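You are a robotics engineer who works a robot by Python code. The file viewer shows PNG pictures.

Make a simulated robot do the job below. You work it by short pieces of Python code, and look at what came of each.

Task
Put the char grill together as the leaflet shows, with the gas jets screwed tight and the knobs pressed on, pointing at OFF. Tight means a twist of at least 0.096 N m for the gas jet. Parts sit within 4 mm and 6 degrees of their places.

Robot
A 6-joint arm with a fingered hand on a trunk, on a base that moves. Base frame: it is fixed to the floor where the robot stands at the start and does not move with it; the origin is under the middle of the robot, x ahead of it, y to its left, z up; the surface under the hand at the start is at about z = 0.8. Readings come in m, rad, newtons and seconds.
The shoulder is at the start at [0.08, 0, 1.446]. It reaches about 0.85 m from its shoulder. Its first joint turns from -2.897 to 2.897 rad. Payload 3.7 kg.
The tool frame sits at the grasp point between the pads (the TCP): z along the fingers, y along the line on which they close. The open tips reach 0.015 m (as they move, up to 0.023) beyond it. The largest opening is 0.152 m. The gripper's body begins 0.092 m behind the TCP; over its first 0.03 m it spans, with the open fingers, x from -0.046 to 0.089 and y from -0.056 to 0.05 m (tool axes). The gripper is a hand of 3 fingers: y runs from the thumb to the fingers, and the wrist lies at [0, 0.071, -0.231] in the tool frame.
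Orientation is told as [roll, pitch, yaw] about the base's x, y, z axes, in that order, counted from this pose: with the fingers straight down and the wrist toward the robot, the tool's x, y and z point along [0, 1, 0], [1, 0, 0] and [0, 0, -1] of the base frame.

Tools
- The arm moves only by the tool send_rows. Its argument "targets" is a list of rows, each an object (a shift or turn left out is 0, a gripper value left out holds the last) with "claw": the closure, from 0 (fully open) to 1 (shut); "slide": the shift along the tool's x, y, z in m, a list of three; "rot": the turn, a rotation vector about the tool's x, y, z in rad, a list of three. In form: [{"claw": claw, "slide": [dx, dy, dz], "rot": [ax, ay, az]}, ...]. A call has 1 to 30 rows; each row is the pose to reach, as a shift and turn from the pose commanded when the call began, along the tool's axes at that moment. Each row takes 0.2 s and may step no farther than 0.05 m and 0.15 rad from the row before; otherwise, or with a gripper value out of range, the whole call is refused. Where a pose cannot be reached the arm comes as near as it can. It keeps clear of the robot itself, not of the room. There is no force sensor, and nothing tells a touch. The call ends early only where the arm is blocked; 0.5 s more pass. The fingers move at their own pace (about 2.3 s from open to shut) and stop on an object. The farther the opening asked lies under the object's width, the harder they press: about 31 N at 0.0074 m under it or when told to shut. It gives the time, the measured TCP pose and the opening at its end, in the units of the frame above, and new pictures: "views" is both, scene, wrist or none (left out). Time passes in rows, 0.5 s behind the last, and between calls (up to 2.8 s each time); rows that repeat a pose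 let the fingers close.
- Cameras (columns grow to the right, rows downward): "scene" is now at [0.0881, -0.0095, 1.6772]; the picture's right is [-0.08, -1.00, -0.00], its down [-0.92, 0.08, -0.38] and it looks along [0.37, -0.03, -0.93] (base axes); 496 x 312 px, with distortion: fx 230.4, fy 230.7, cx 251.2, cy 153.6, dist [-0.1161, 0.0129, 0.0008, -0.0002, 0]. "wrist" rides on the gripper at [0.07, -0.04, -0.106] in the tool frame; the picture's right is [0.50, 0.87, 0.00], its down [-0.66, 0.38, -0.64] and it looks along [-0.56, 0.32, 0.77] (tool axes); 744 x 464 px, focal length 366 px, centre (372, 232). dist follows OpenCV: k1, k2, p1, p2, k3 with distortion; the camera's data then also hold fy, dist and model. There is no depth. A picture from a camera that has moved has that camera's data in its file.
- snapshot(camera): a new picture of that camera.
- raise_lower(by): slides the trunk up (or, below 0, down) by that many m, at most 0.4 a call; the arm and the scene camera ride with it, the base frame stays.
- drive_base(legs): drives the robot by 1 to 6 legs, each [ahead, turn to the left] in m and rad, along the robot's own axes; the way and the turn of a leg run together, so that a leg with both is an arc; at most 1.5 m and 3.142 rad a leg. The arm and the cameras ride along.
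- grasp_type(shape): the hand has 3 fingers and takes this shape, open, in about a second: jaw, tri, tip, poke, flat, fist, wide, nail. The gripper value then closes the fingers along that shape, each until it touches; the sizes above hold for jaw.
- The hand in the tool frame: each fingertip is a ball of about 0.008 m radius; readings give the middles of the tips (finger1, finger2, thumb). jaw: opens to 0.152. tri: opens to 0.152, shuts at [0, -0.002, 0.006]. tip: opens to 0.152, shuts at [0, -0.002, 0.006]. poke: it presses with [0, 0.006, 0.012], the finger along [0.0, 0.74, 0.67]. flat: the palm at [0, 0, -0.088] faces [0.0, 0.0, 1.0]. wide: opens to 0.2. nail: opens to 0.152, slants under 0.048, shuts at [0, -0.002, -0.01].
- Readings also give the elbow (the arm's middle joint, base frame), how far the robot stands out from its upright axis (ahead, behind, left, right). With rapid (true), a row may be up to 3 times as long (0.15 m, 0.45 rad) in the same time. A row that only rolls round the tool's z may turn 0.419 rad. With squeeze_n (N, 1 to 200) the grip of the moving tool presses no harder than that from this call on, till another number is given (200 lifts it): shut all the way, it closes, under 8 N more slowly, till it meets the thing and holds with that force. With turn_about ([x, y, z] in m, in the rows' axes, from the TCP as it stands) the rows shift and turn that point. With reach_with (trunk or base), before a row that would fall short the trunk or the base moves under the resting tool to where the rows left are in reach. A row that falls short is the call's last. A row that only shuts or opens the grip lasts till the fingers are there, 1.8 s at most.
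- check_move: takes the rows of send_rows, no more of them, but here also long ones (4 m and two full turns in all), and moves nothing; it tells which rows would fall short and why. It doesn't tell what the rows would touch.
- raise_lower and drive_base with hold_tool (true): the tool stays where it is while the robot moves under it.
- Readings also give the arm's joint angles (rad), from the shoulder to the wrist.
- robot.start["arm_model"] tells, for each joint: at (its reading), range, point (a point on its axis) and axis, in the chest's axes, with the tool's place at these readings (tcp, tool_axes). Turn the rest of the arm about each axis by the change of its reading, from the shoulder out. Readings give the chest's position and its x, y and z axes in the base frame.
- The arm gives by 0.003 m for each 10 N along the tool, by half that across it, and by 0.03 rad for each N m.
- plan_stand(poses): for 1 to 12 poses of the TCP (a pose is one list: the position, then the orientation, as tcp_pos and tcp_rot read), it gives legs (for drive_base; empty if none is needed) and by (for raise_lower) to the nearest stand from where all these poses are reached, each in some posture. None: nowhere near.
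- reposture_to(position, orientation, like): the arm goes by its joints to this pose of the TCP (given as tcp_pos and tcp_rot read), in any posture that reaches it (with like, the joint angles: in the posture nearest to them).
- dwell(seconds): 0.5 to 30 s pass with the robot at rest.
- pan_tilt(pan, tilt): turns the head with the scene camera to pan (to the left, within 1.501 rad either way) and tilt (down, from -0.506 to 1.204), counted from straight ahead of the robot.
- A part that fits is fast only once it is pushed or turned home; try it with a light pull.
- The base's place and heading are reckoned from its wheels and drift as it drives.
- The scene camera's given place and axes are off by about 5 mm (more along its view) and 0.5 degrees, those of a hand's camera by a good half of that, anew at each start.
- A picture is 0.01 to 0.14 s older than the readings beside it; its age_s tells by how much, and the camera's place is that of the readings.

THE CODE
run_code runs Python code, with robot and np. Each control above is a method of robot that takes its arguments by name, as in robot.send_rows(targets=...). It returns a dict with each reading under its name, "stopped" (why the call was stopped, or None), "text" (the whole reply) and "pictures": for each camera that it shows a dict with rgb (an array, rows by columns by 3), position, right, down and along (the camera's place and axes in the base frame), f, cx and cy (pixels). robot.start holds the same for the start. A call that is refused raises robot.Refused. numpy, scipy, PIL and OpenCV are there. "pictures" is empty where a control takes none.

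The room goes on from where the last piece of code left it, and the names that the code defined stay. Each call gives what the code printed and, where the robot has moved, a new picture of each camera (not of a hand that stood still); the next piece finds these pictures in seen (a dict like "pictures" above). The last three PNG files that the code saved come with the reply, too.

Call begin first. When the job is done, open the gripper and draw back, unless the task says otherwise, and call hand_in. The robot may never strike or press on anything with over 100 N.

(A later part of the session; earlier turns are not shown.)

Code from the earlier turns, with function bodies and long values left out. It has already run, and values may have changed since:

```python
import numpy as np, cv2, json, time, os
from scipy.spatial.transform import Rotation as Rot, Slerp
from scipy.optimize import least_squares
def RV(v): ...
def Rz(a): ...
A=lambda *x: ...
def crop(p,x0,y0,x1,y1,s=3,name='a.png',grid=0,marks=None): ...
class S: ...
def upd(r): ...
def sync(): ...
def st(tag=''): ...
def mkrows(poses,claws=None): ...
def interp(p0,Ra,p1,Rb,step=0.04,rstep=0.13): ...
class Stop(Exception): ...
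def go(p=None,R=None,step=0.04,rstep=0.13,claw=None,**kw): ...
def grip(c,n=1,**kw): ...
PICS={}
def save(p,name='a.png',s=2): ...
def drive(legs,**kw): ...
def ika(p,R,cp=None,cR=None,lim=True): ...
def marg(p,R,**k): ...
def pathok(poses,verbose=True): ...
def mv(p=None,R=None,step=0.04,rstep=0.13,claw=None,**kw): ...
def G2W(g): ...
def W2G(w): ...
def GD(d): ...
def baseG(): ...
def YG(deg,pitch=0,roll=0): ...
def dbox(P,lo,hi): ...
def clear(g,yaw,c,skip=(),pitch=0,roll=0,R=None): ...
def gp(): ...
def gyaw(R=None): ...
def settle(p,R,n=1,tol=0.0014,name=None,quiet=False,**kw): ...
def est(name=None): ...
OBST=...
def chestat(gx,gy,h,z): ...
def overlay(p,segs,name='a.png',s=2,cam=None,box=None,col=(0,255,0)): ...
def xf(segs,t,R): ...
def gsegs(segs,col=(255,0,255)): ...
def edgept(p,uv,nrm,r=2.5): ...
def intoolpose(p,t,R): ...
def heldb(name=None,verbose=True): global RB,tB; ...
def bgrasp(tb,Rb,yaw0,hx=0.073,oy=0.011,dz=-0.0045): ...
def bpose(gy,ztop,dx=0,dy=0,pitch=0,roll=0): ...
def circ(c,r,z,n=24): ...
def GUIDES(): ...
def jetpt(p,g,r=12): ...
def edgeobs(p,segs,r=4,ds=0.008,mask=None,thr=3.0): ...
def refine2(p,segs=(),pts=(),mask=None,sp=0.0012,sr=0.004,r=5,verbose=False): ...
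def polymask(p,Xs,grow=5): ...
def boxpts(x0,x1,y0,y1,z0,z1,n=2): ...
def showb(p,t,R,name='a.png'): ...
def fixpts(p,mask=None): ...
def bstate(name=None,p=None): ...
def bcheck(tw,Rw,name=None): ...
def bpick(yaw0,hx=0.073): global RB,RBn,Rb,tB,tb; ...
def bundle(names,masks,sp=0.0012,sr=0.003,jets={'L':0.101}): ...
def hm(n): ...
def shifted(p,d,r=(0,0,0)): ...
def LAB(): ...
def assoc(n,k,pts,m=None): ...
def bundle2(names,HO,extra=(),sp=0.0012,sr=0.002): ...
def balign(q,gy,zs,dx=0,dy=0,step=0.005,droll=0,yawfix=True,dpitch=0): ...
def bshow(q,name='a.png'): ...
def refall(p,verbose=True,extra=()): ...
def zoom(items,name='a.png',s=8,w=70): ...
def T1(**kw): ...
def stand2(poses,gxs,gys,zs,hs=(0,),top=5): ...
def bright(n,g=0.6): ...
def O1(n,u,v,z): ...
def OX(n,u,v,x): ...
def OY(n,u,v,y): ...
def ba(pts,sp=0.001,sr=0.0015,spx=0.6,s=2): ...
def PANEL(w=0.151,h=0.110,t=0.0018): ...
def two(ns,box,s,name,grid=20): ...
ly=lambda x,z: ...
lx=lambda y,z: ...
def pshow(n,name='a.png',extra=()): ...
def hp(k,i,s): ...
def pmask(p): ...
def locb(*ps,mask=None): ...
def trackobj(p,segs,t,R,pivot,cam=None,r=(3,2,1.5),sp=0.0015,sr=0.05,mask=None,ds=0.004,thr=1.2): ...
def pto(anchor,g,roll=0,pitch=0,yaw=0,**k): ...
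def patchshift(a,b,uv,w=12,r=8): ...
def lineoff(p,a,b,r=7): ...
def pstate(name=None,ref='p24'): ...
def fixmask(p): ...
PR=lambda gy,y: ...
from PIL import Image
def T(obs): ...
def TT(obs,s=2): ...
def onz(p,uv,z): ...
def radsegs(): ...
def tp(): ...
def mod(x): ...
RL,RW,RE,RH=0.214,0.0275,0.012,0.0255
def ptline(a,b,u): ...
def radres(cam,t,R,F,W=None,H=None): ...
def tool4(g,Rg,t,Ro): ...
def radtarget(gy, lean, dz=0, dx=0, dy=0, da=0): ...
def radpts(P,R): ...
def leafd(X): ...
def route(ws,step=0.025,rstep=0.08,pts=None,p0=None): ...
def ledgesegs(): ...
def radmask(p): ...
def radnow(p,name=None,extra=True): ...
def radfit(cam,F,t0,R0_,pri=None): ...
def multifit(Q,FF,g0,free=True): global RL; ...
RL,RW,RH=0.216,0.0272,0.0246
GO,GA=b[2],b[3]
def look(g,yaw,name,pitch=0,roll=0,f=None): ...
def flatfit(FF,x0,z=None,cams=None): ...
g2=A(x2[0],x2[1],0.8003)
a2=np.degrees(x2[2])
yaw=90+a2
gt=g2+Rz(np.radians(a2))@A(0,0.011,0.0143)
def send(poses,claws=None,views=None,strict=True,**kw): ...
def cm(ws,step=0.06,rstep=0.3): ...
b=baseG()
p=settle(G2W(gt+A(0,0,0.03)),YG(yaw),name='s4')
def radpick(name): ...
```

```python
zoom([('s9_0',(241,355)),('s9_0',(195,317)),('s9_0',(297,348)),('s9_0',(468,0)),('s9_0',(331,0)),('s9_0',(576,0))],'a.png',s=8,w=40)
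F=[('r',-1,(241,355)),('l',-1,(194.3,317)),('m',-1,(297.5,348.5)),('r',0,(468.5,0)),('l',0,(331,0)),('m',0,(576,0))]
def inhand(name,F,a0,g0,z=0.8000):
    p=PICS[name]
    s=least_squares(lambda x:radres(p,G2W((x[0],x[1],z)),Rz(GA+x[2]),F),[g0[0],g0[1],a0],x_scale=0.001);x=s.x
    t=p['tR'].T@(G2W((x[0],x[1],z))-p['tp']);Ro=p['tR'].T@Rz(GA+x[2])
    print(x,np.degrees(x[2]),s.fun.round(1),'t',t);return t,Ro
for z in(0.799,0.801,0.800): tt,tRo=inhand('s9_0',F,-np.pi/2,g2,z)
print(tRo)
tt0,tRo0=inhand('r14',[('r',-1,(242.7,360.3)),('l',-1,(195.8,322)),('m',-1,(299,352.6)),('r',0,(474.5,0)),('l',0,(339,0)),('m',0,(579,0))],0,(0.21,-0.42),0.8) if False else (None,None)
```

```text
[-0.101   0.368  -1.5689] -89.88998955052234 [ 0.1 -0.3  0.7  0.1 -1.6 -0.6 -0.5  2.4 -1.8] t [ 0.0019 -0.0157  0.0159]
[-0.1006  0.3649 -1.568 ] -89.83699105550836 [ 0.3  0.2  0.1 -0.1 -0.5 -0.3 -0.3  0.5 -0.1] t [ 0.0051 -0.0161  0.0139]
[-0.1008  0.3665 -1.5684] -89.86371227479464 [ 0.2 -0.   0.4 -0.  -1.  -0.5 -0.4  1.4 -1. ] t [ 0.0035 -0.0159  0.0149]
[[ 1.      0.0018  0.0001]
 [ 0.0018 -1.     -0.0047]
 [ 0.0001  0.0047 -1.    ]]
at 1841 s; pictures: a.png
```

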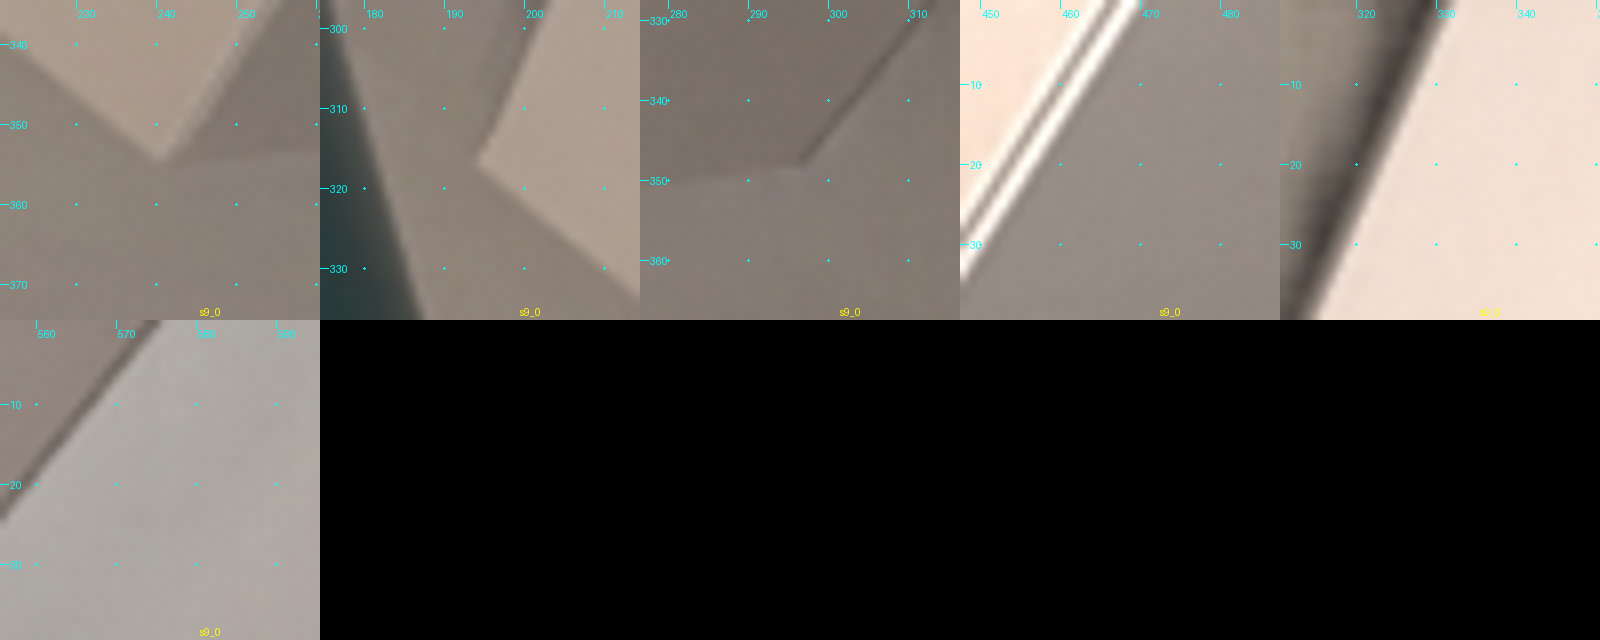

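```python
tt=A(0.004,-0.016,0.0152);tRo=tRo@Rz(np.pi)
P1,R1=radtarget(0.101,0,dz=0.085);P2,R2=radtarget(0.101,9,dz=0.045,dx=0.0003);P3,R3=radtarget(0.101,9,dz=0.0)
print(W2G(P1),gyaw(R1),[clear(W2G(P3),0,c,R=R3,skip=('bL',)) for c in(0.57,0.44)])
ws=[(S.pc+GD((0.01,0,0.03)),S.Rc),(G2W((-0.03,0.37,0.90)),YG(165)),(G2W((0.03,0.33,0.975)),YG(120)),(G2W((0.06,0.22,0.99)),YG(100)),(P1,R1)]
ps=route(ws,pts=radpts);print(cm(ws,0.1,0.4)[:100])
print(min(dbox(np.array([W2G(x) for x in radpts(a,b)]),*OBST['grill']).min() for a,b in ps),min(dbox(np.array([W2G(x) for x in radpts(a,b)]),(-0.01,0.18,0.8),(0.38,0.7,0.826)).min() for a,b in ps))
```

```text
[0.0817 0.1171 0.9891] 90.10093764105244 [(np.float64(4.4), 'wallL'), (np.float64(0.5), 'wallL')]
ok True n 26 marg 0.27 env (-0.002, 'left') leaf 0.18
every row is in reach
fingertips at the last pose, as now bent (base frame): [[0.367, 0.027, 0.984],
0.03799999999999992 0.03655251787107405
at 1841 s; pictures: scene, wrist
```

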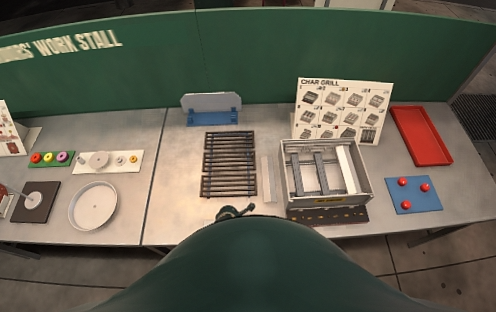

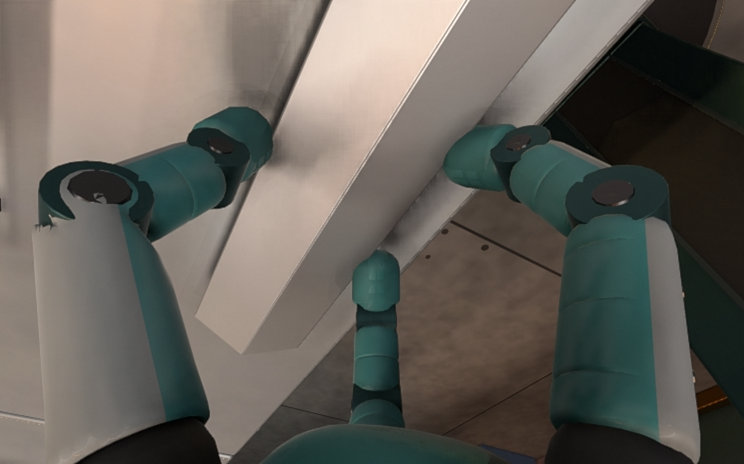

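```python
def smooth(ps,k=3):
    # ease the corners and ends of a pose list with a moving average
    L=[(S.pc,S.Rc)]*k+list(ps)+[ps[-1]]*(k-1);out=[]
    for i in range(1,len(L)-k+1):
        W=L[i:i+k];out.append((np.mean([w[0] for w in W],0),Rot.from_matrix([w[1] for w in W]).mean().as_matrix()))
    return out
ps=smooth(route(ws,step=0.022,rstep=0.075))
print(len(ps),pathok(ps));send(ps)
p=est('s10');print(tp(),[tuple(float(x) for x in patchshift(PICS['s9_3'],p,uv)) for uv in [(245,345),(460,20)]])
p=settle(P2,R2,name='s11',step=0.015,rstep=0.05)
q=radnow(p,'a.png');print(tp())
```

```text
ok True n 29 marg 0.27 env (-0.002, 'left') leaf None
31 True
([[8.4, 5.2, 7.8], [-6.3, 4.5, 7.4], [0.2, -12.8, 6.0]], 0.2) [(8.0, 8.0, 0.04), (-6.5, 8.0, 0.69)]
settle 1 err mm [ 0.9 -0.  -0.4] rot [-0.    -0.002  0.   ]
refine2 (7, 0) [ 0.2  0.2 -0.3] [-0.    0.   -0.05]
rad centre [ 79.1 100.8 937.6] rot deg [ 9.  -0.1 -0. ] corners [[-28.9, 127.8, 941.6], [-28.9, 74.0, 933.2], [187.1, 127.6, 942.1], [187.1, 73.9, 933.6]]
([[6.4, 3.0, 7.1], [-6.0, 3.0, 7.1], [-0.1, -7.2, 5.9]], 0.2)
at 1851 s; pictures: scene, wrist, a.png
```

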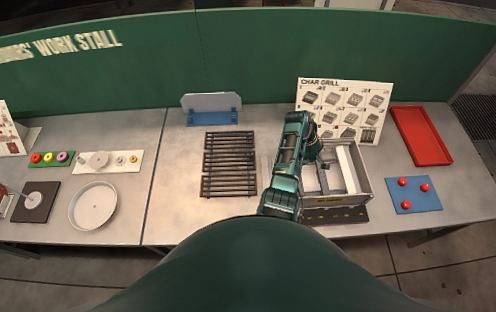

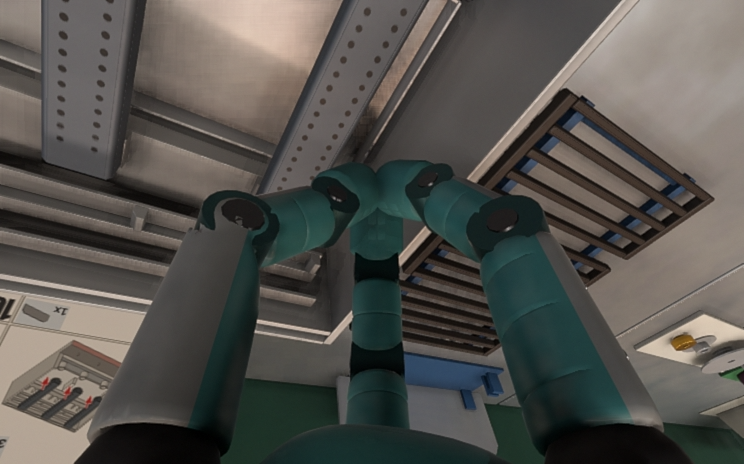

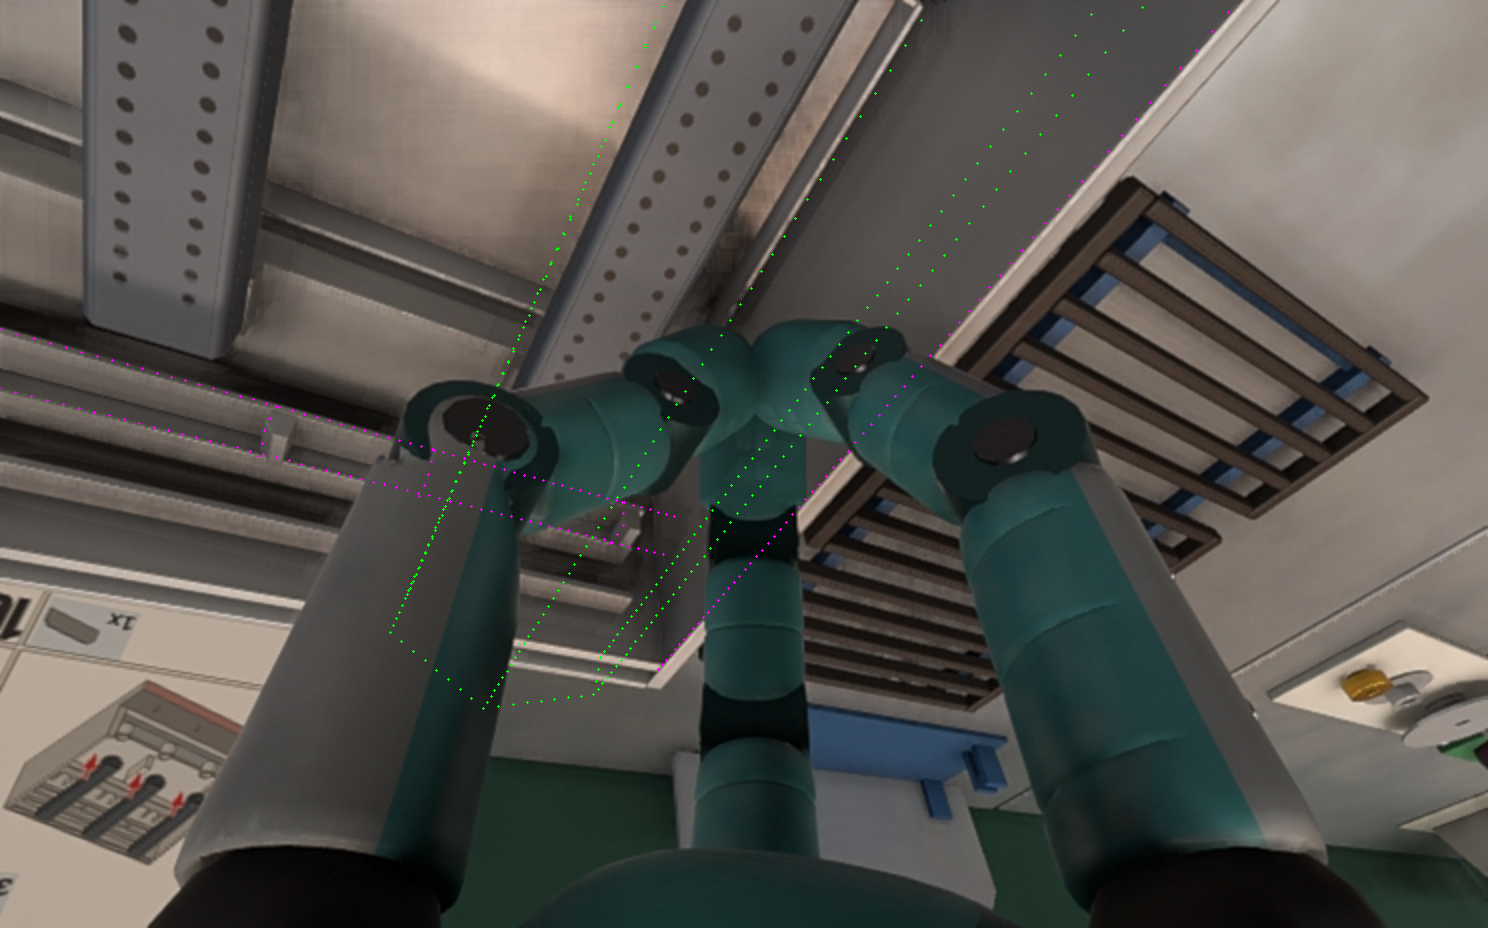

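```python
go(S.pc+A(0,0,0.05));grip(0.15,squeeze_n=200)
look((0.0,0.16,1.04),115,'s12')
p=look((-0.04,0.27,1.02),150,'s13',f='a.png')
r=robot.snapshot(camera='scene');Image.fromarray(r['pictures']['scene']['rgb'][100:290,110:400]).resize((290*5,190*5),Image.LANCZOS).save('b.png')
```

```text
ok True n 4 marg 0.28 env (0.055, 'grill') leaf None
ok True n 5 marg 0.29 env (0.079, 'grill') leaf None
at 1856 s; pictures: scene, wrist, a.png, b.png
```

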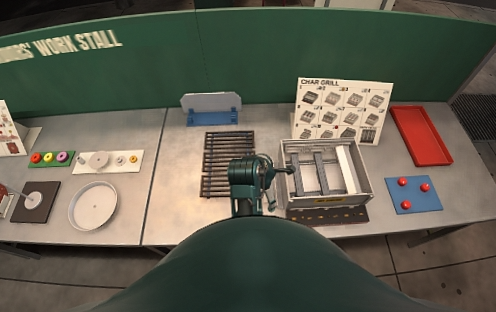

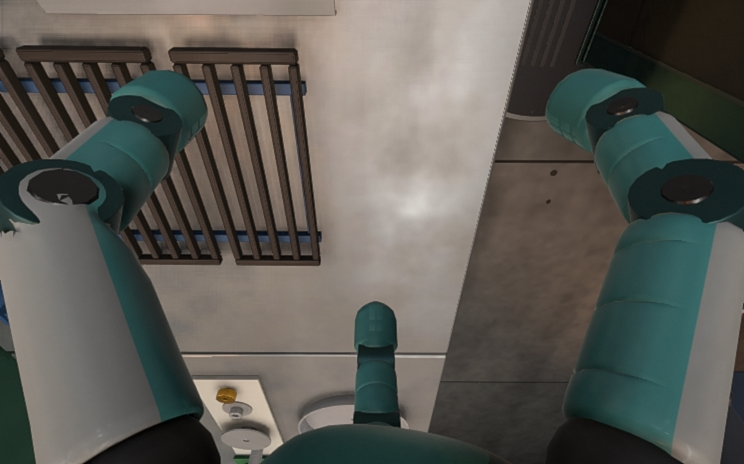

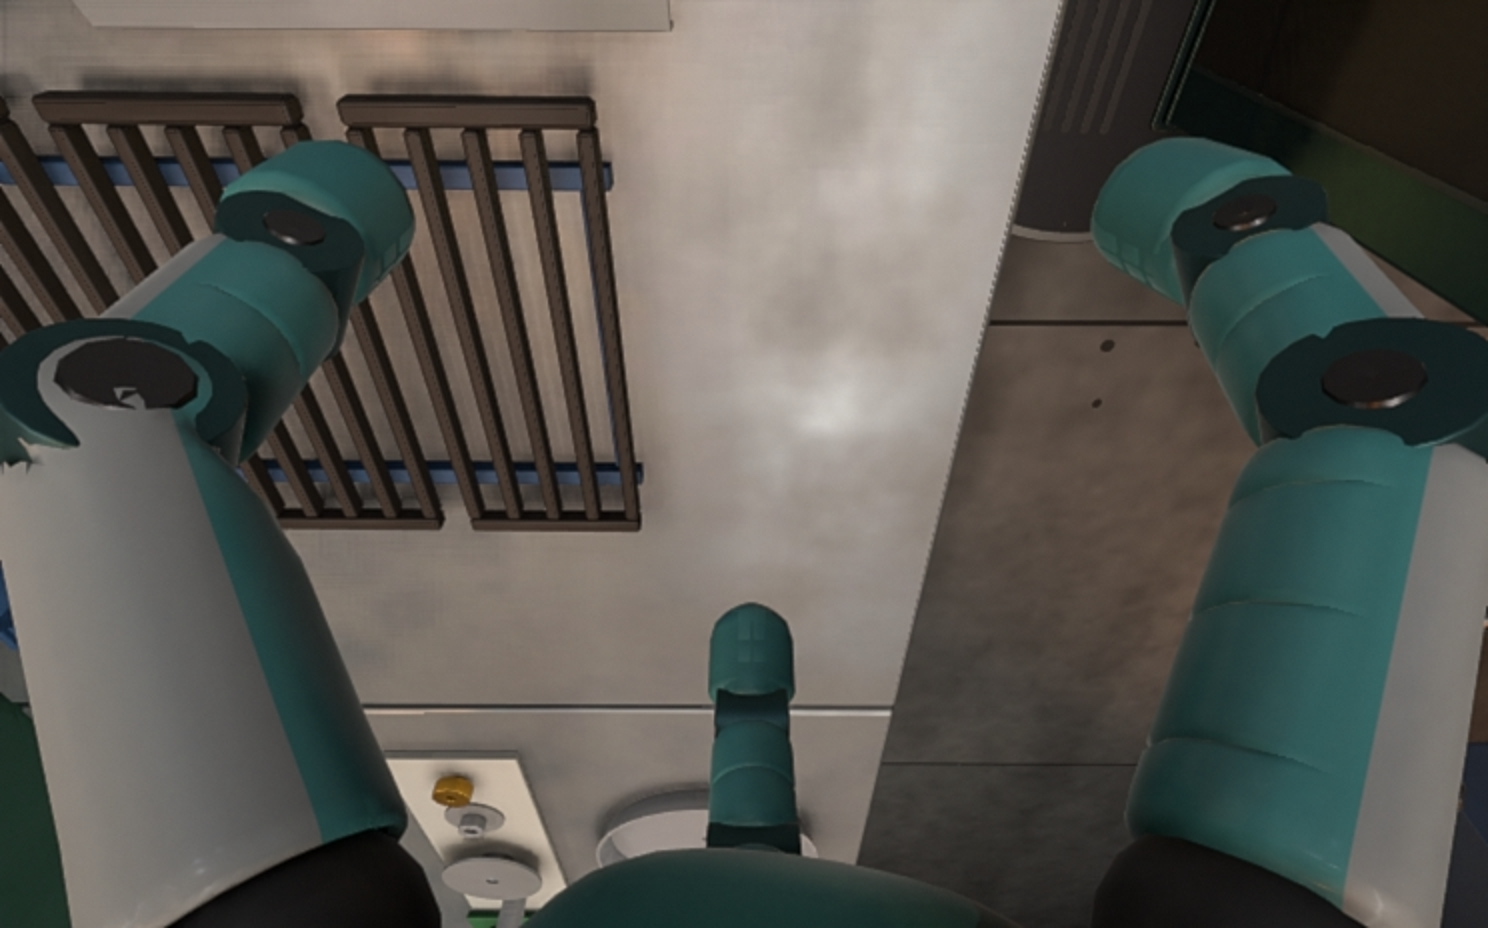

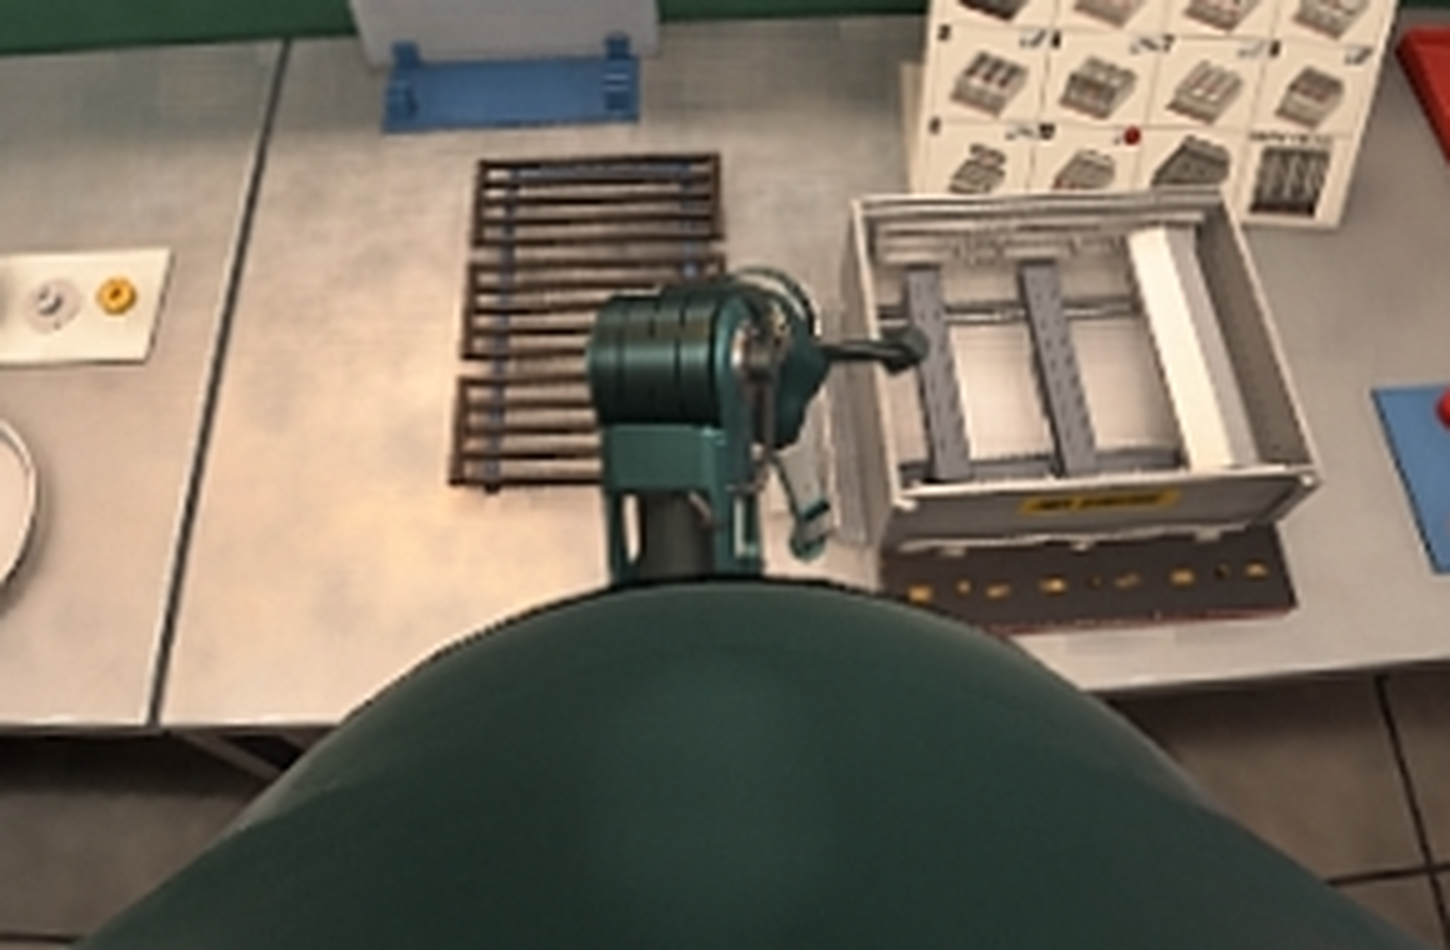

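```python
save(PICS['s10'],'b.png',1.5);save(PICS['s12'],'c.png',1.5)
p=look((0.02,0.24,1.03),85,'s14',f='a.png')
```

```text
path fails at 8 [0.3101 0.1211 1.03  ] [0.     0.     1.7329] None [-0.075   0.2961  0.      1.85   -0.782  -2.     -1.9659]
ok False n 9 marg -0.05 env None leaf None
at 1856 s; pictures: b.png, c.png
```

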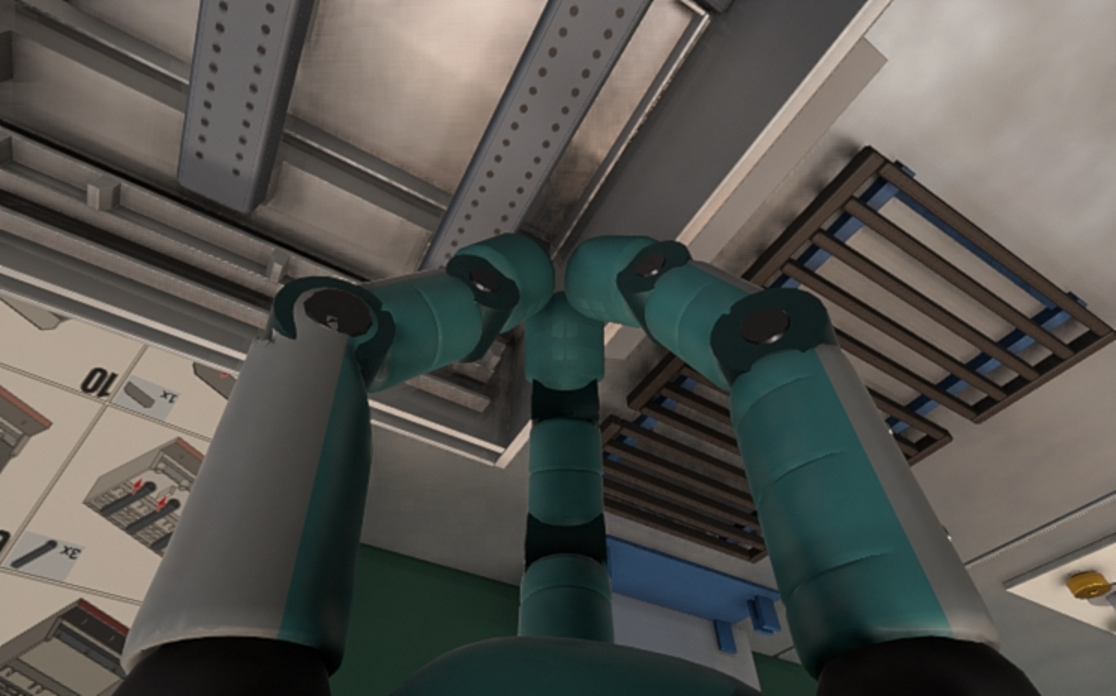

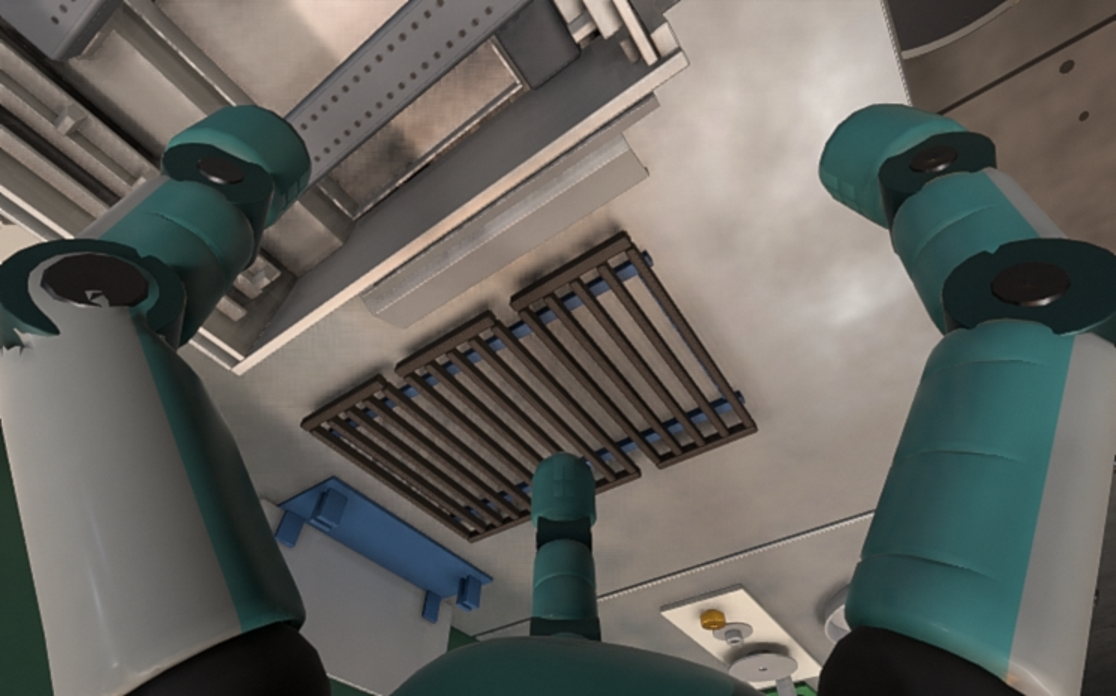

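```python
p=look((0.0,0.235,0.97),95,'s14',f='a.png')
p=look((0.06,0.22,0.99),80,'s15',f='b.png')
p=look((-0.055,0.23,0.97),105,'s16',f='c.png')
```

```text
ok True n 8 marg 0.19 env (0.02, 'grill') leaf None
ok True n 3 marg 0.09 env (0.026, 'grill') leaf None
ok True n 4 marg 0.12 env (0.019, 'grill') leaf None
at 1860 s; pictures: scene, wrist, a.png, b.png, c.png
```

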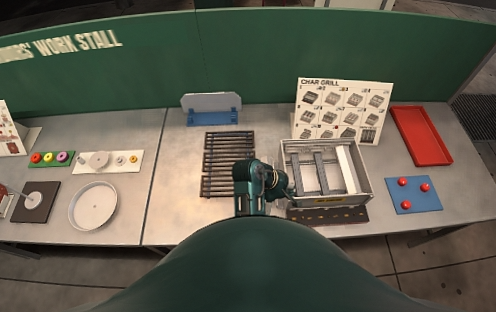

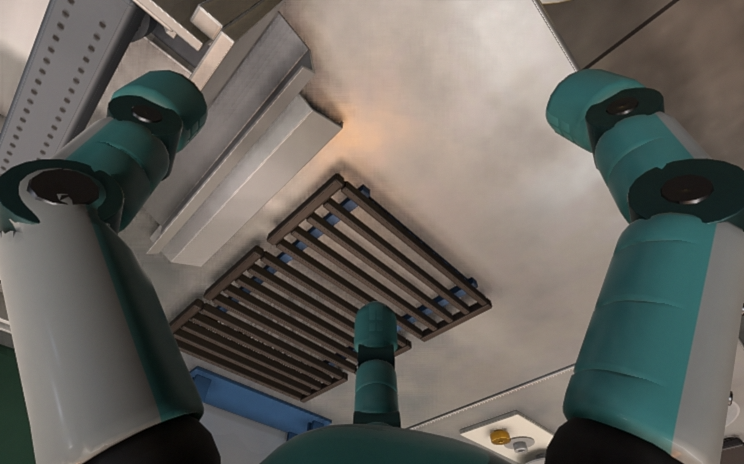

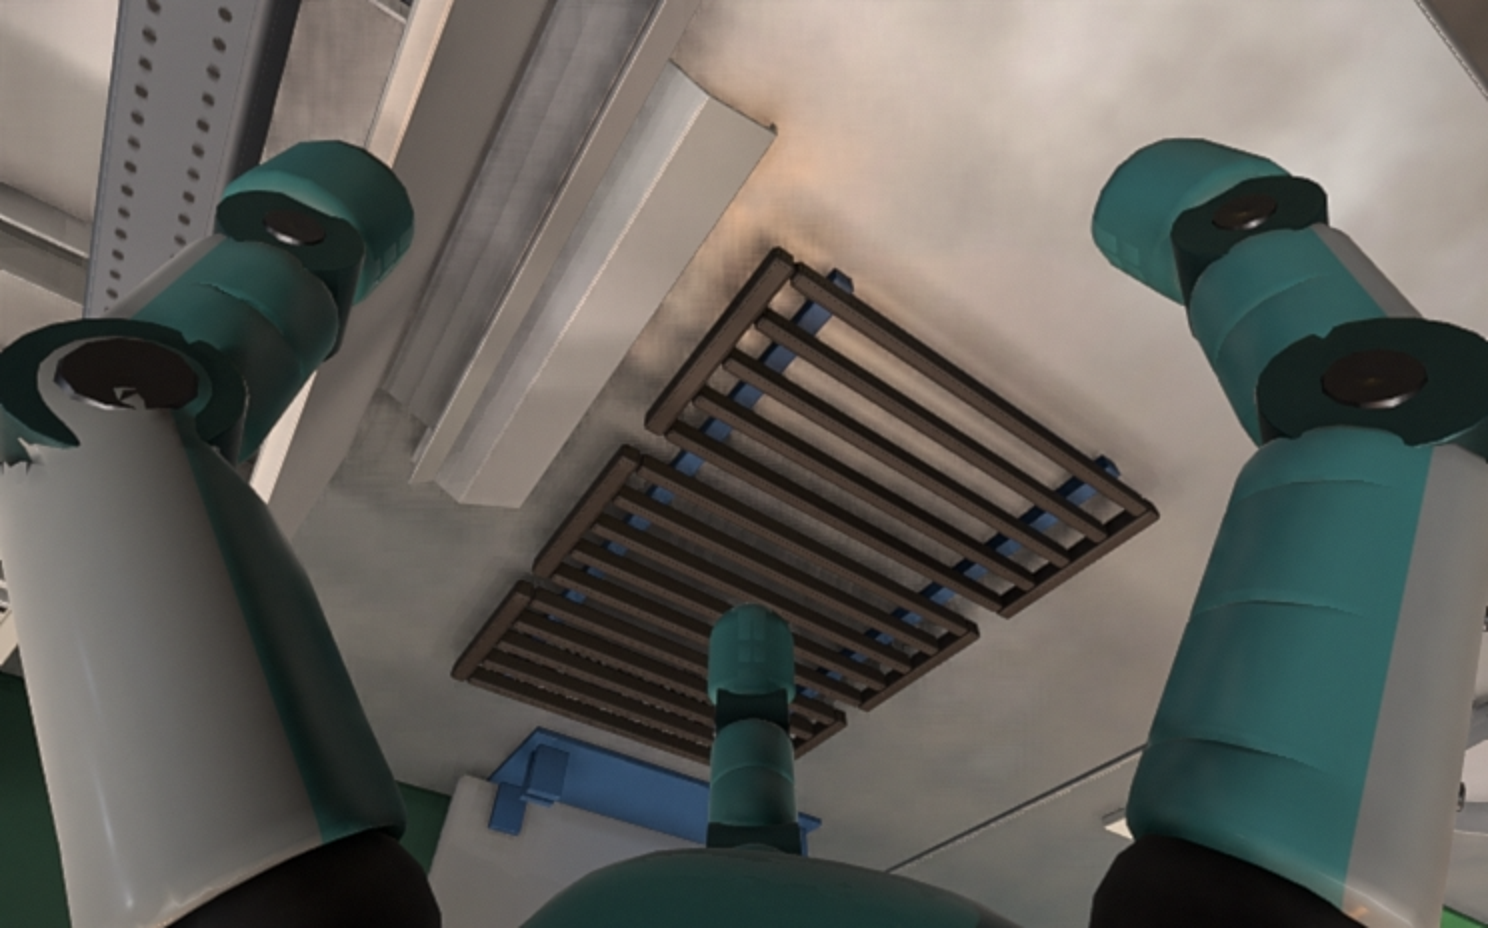

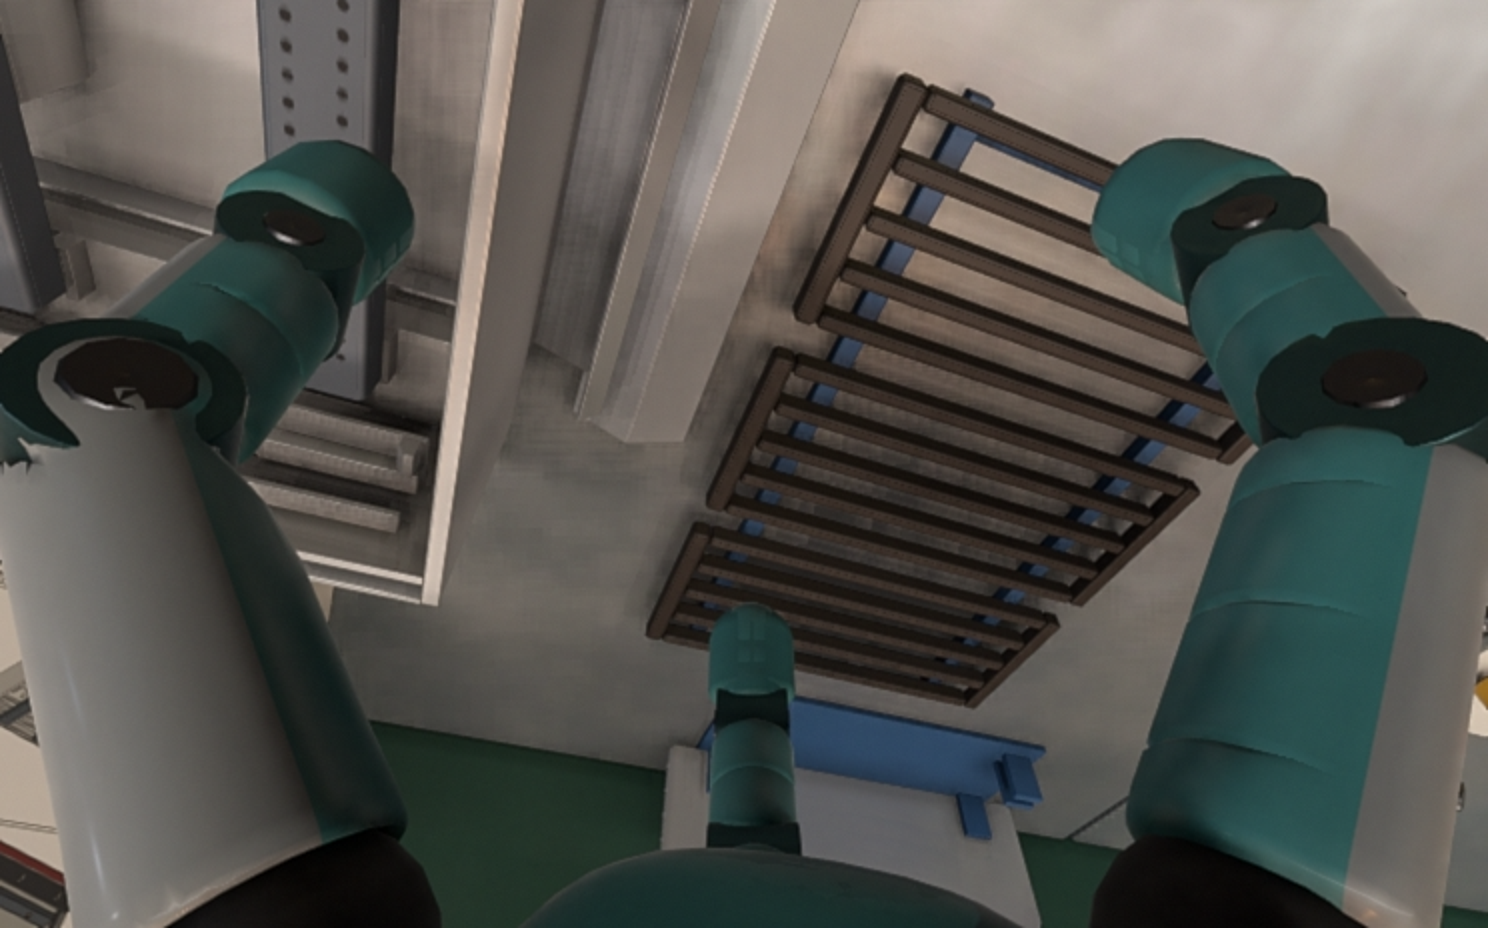

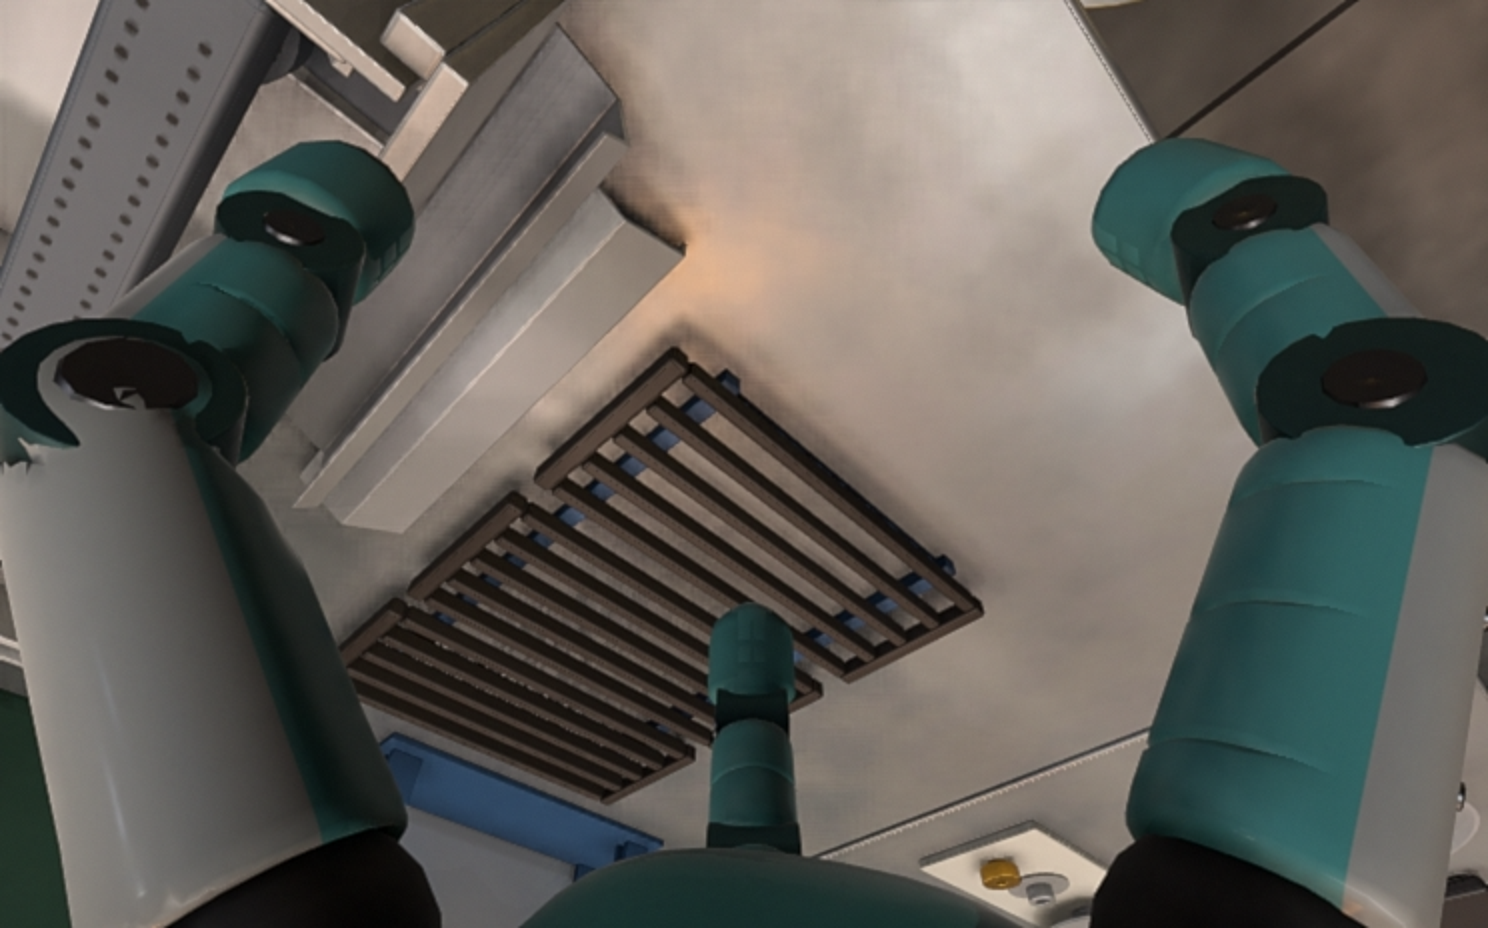

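```python
for n in('s14','s15','s16'): bright(n,0.7)
I1=crop(PICS['s16b'],250,0,370,140,s=7,name=None,grid=10);I2=crop(PICS['s16b'],125,180,225,280,s=9,name=None,grid=10)
W=Image.new('RGB',(I1.size[0]+I2.size[0],max(I1.size[1],I2.size[1])));W.paste(I1,(0,0));W.paste(I2,(I1.size[0],0));W.save('a.png')
I1=crop(PICS['s14b'],175,175,275,270,s=9,name=None,grid=10);I2=crop(PICS['s15b'],250,145,350,240,s=9,name=None,grid=10)
W=Image.new('RGB',(I1.size[0]+I2.size[0],max(I1.size[1],I2.size[1])));W.paste(I1,(0,0));W.paste(I2,(I1.size[0],0));W.save('b.png')
```

```text
at 1860 s; pictures: a.png, b.png
```

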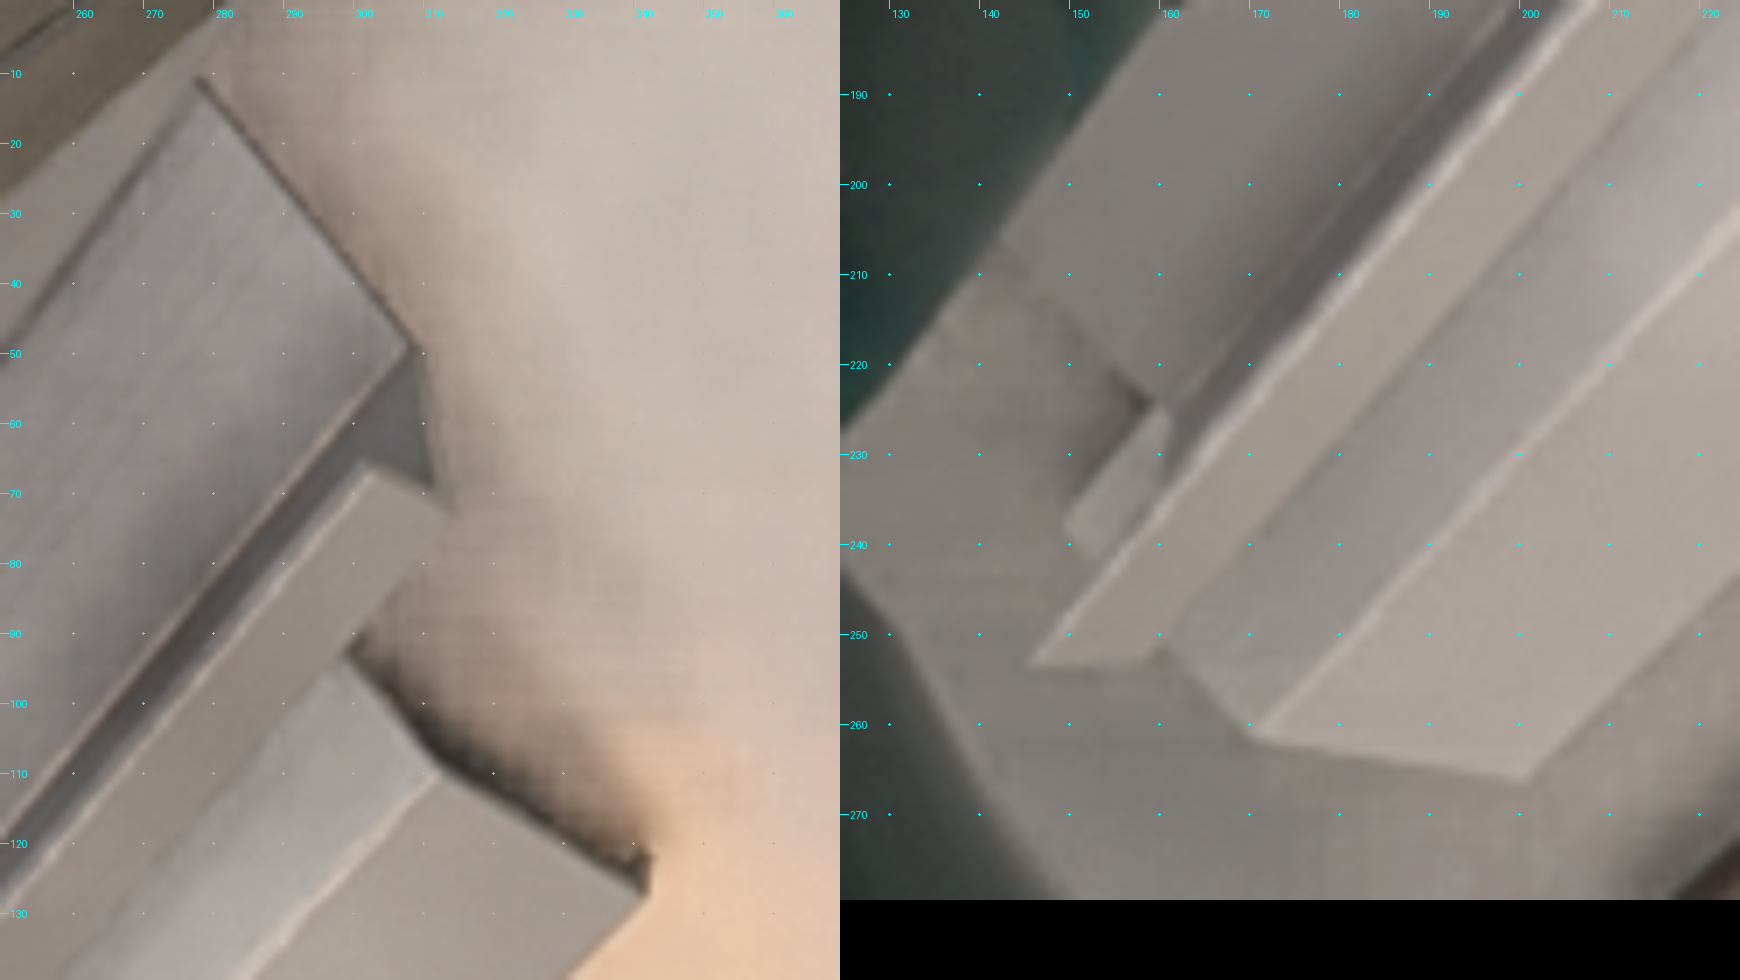

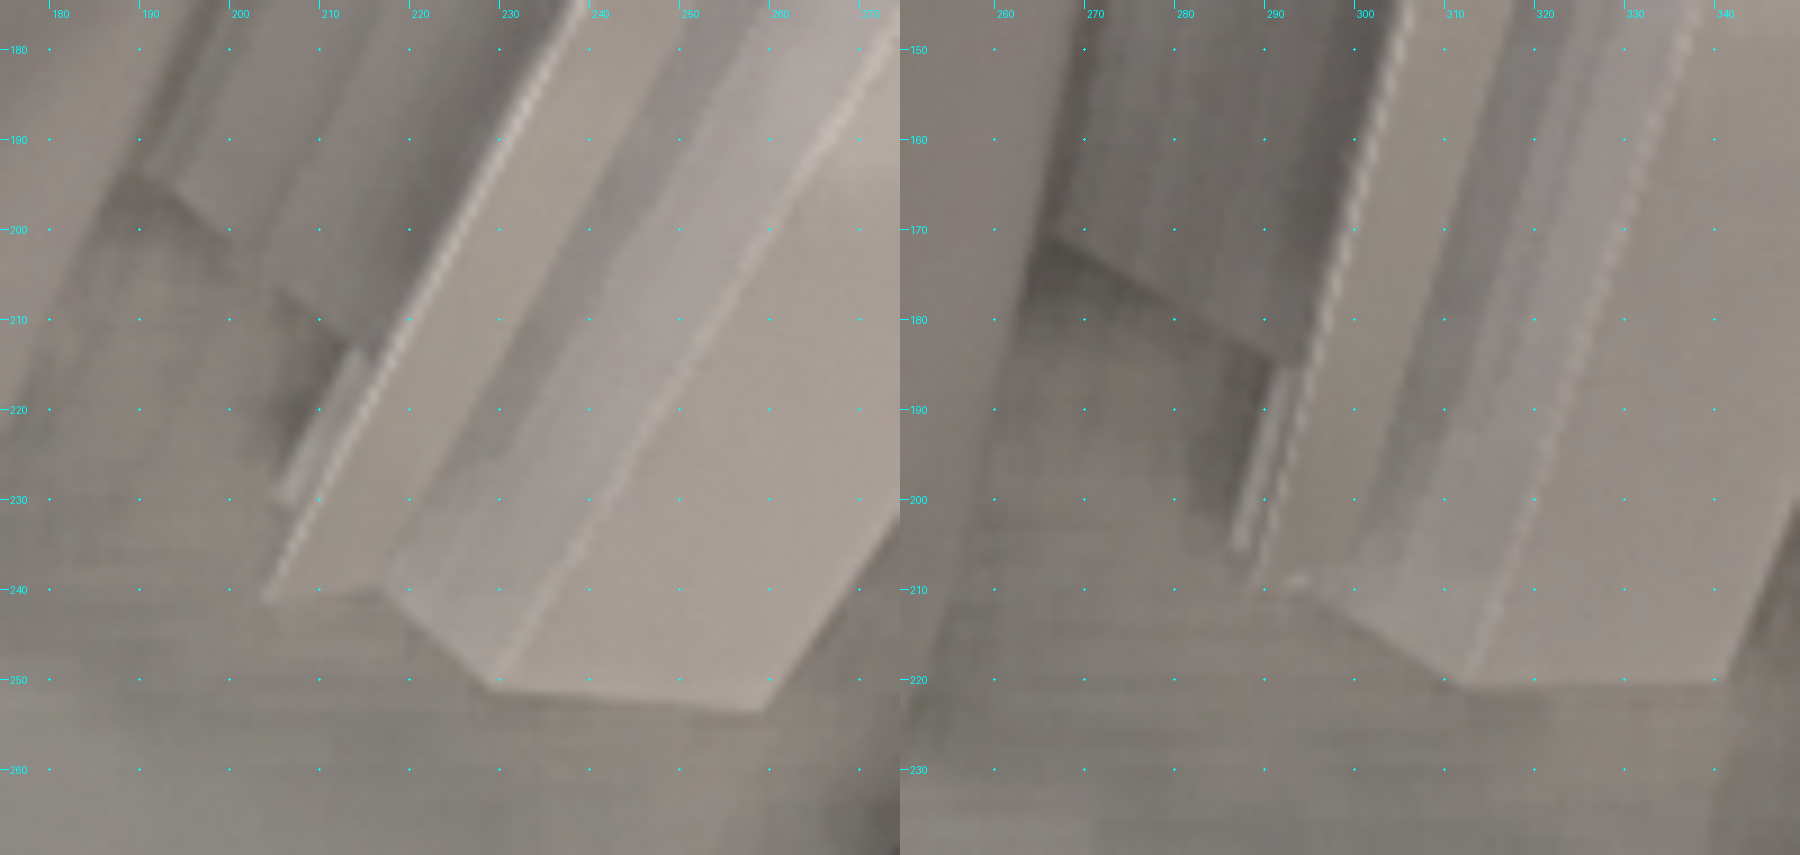

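```python
def fit6(FF,g0,rv0,s=1,cams=None):
    def f(x):
        t=G2W(x[:3]);R=Rz(GA)@RV(x[3:6])@RV(A(rv0))
        return np.concatenate([radres((cams or PICS)[n],t,R,[(k,e,A(uv)/s) for k,e,uv in FF[n]]) for n in FF])
    r=least_squares(f,np.r_[g0,0,0,0],x_scale=0.001);x=r.x;Rg=RV(x[3:6])@RV(A(rv0))
    print('centre',(x[:3]*1000).round(1),'rpy',Rot.from_matrix(Rg).as_euler('xyz',degrees=True).round(1),'res',r.fun.round(1))
    for e in(-1,1): print(e,[((x[:3]+Rg@A(e*RL/2,y,z))*1000).round(1).tolist() for y,z in((RW,0),(RW,RE),(0,RH),(-RW,RE),(-RW,0))])
    return x[:3],Rg
# upside down: object +y ('l') points to -gy (wall side), 'm' is the raised side
FF={'s16':[('l',-1,(278,11)),('r',-1,(309,49)),('m',-1,(314.5,73)),('mb',-1,(301,65.5)),('mb',1,(145.5,253.3)),('m',1,(158.5,253)),('l',1,(142,206))],
's14':[('mb',1,(203.3,241.3)),('m',1,(217,240)),('l',1,(190,194))],'s15':[('mb',1,(288.5,210)),('m',1,(299.5,209)),('l',1,(266,171))]}
gA,RgA=fit6(FF,(0.07,0.18,0.83),(np.radians(-150),0,0))
x1=flatfit({'s16':[('l',-1,(684,254)),('r',-1,(624,219)),('r',1,(341,524)),('l',1,(402,533))],'s14':[('l',-1,(776,134)),('r',-1,(709,95)),('r',1,(458,502)),('l',1,(518,507))],'s15':[('r',1,(624,442)),('l',1,(683,441))]},(0.098,0.213,0))
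overlay(PICS['s16b'],xf(radsegs(),G2W(gA),Rz(GA)@RgA),'a.png',2)
```

```text
centre [ 72.8 169.7 829.1] rpy [-132.4   -1.2    0.4] res [-0.4  2.1 -0.6  0.5 -0.2 -0.9  0.1 -0.3 -0.1  2.2  1.   1.3 -2.2 -1.6 -1.3  0.7 -1.4  0.1 -0.1 -0.1  0.7 -1.5  1.5 -3.2  2.1 -1. ]
-1 [[-34.6, 150.7, 806.7], [-34.5, 159.6, 798.6], [-34.9, 187.2, 810.2], [-35.6, 196.2, 838.8], [-35.7, 187.4, 846.9]]
1 [[181.3, 152.1, 811.3], [181.4, 161.0, 803.2], [181.0, 188.6, 814.8], [180.3, 197.6, 843.4], [180.2, 188.8, 851.5]]
centre [ 97.7 212.8 800.8] ang -0.26 res [ 0.4  2.1  0.7  1.3  0.5  0.6  0.3  0.7 -0.8 -0.5 -1.4 -1.1 -0.9 -0.2 -0.8 -0.   1.2 -1.5  0.  -1.5 -0.1]
at 1860 s; pictures: a.png
```

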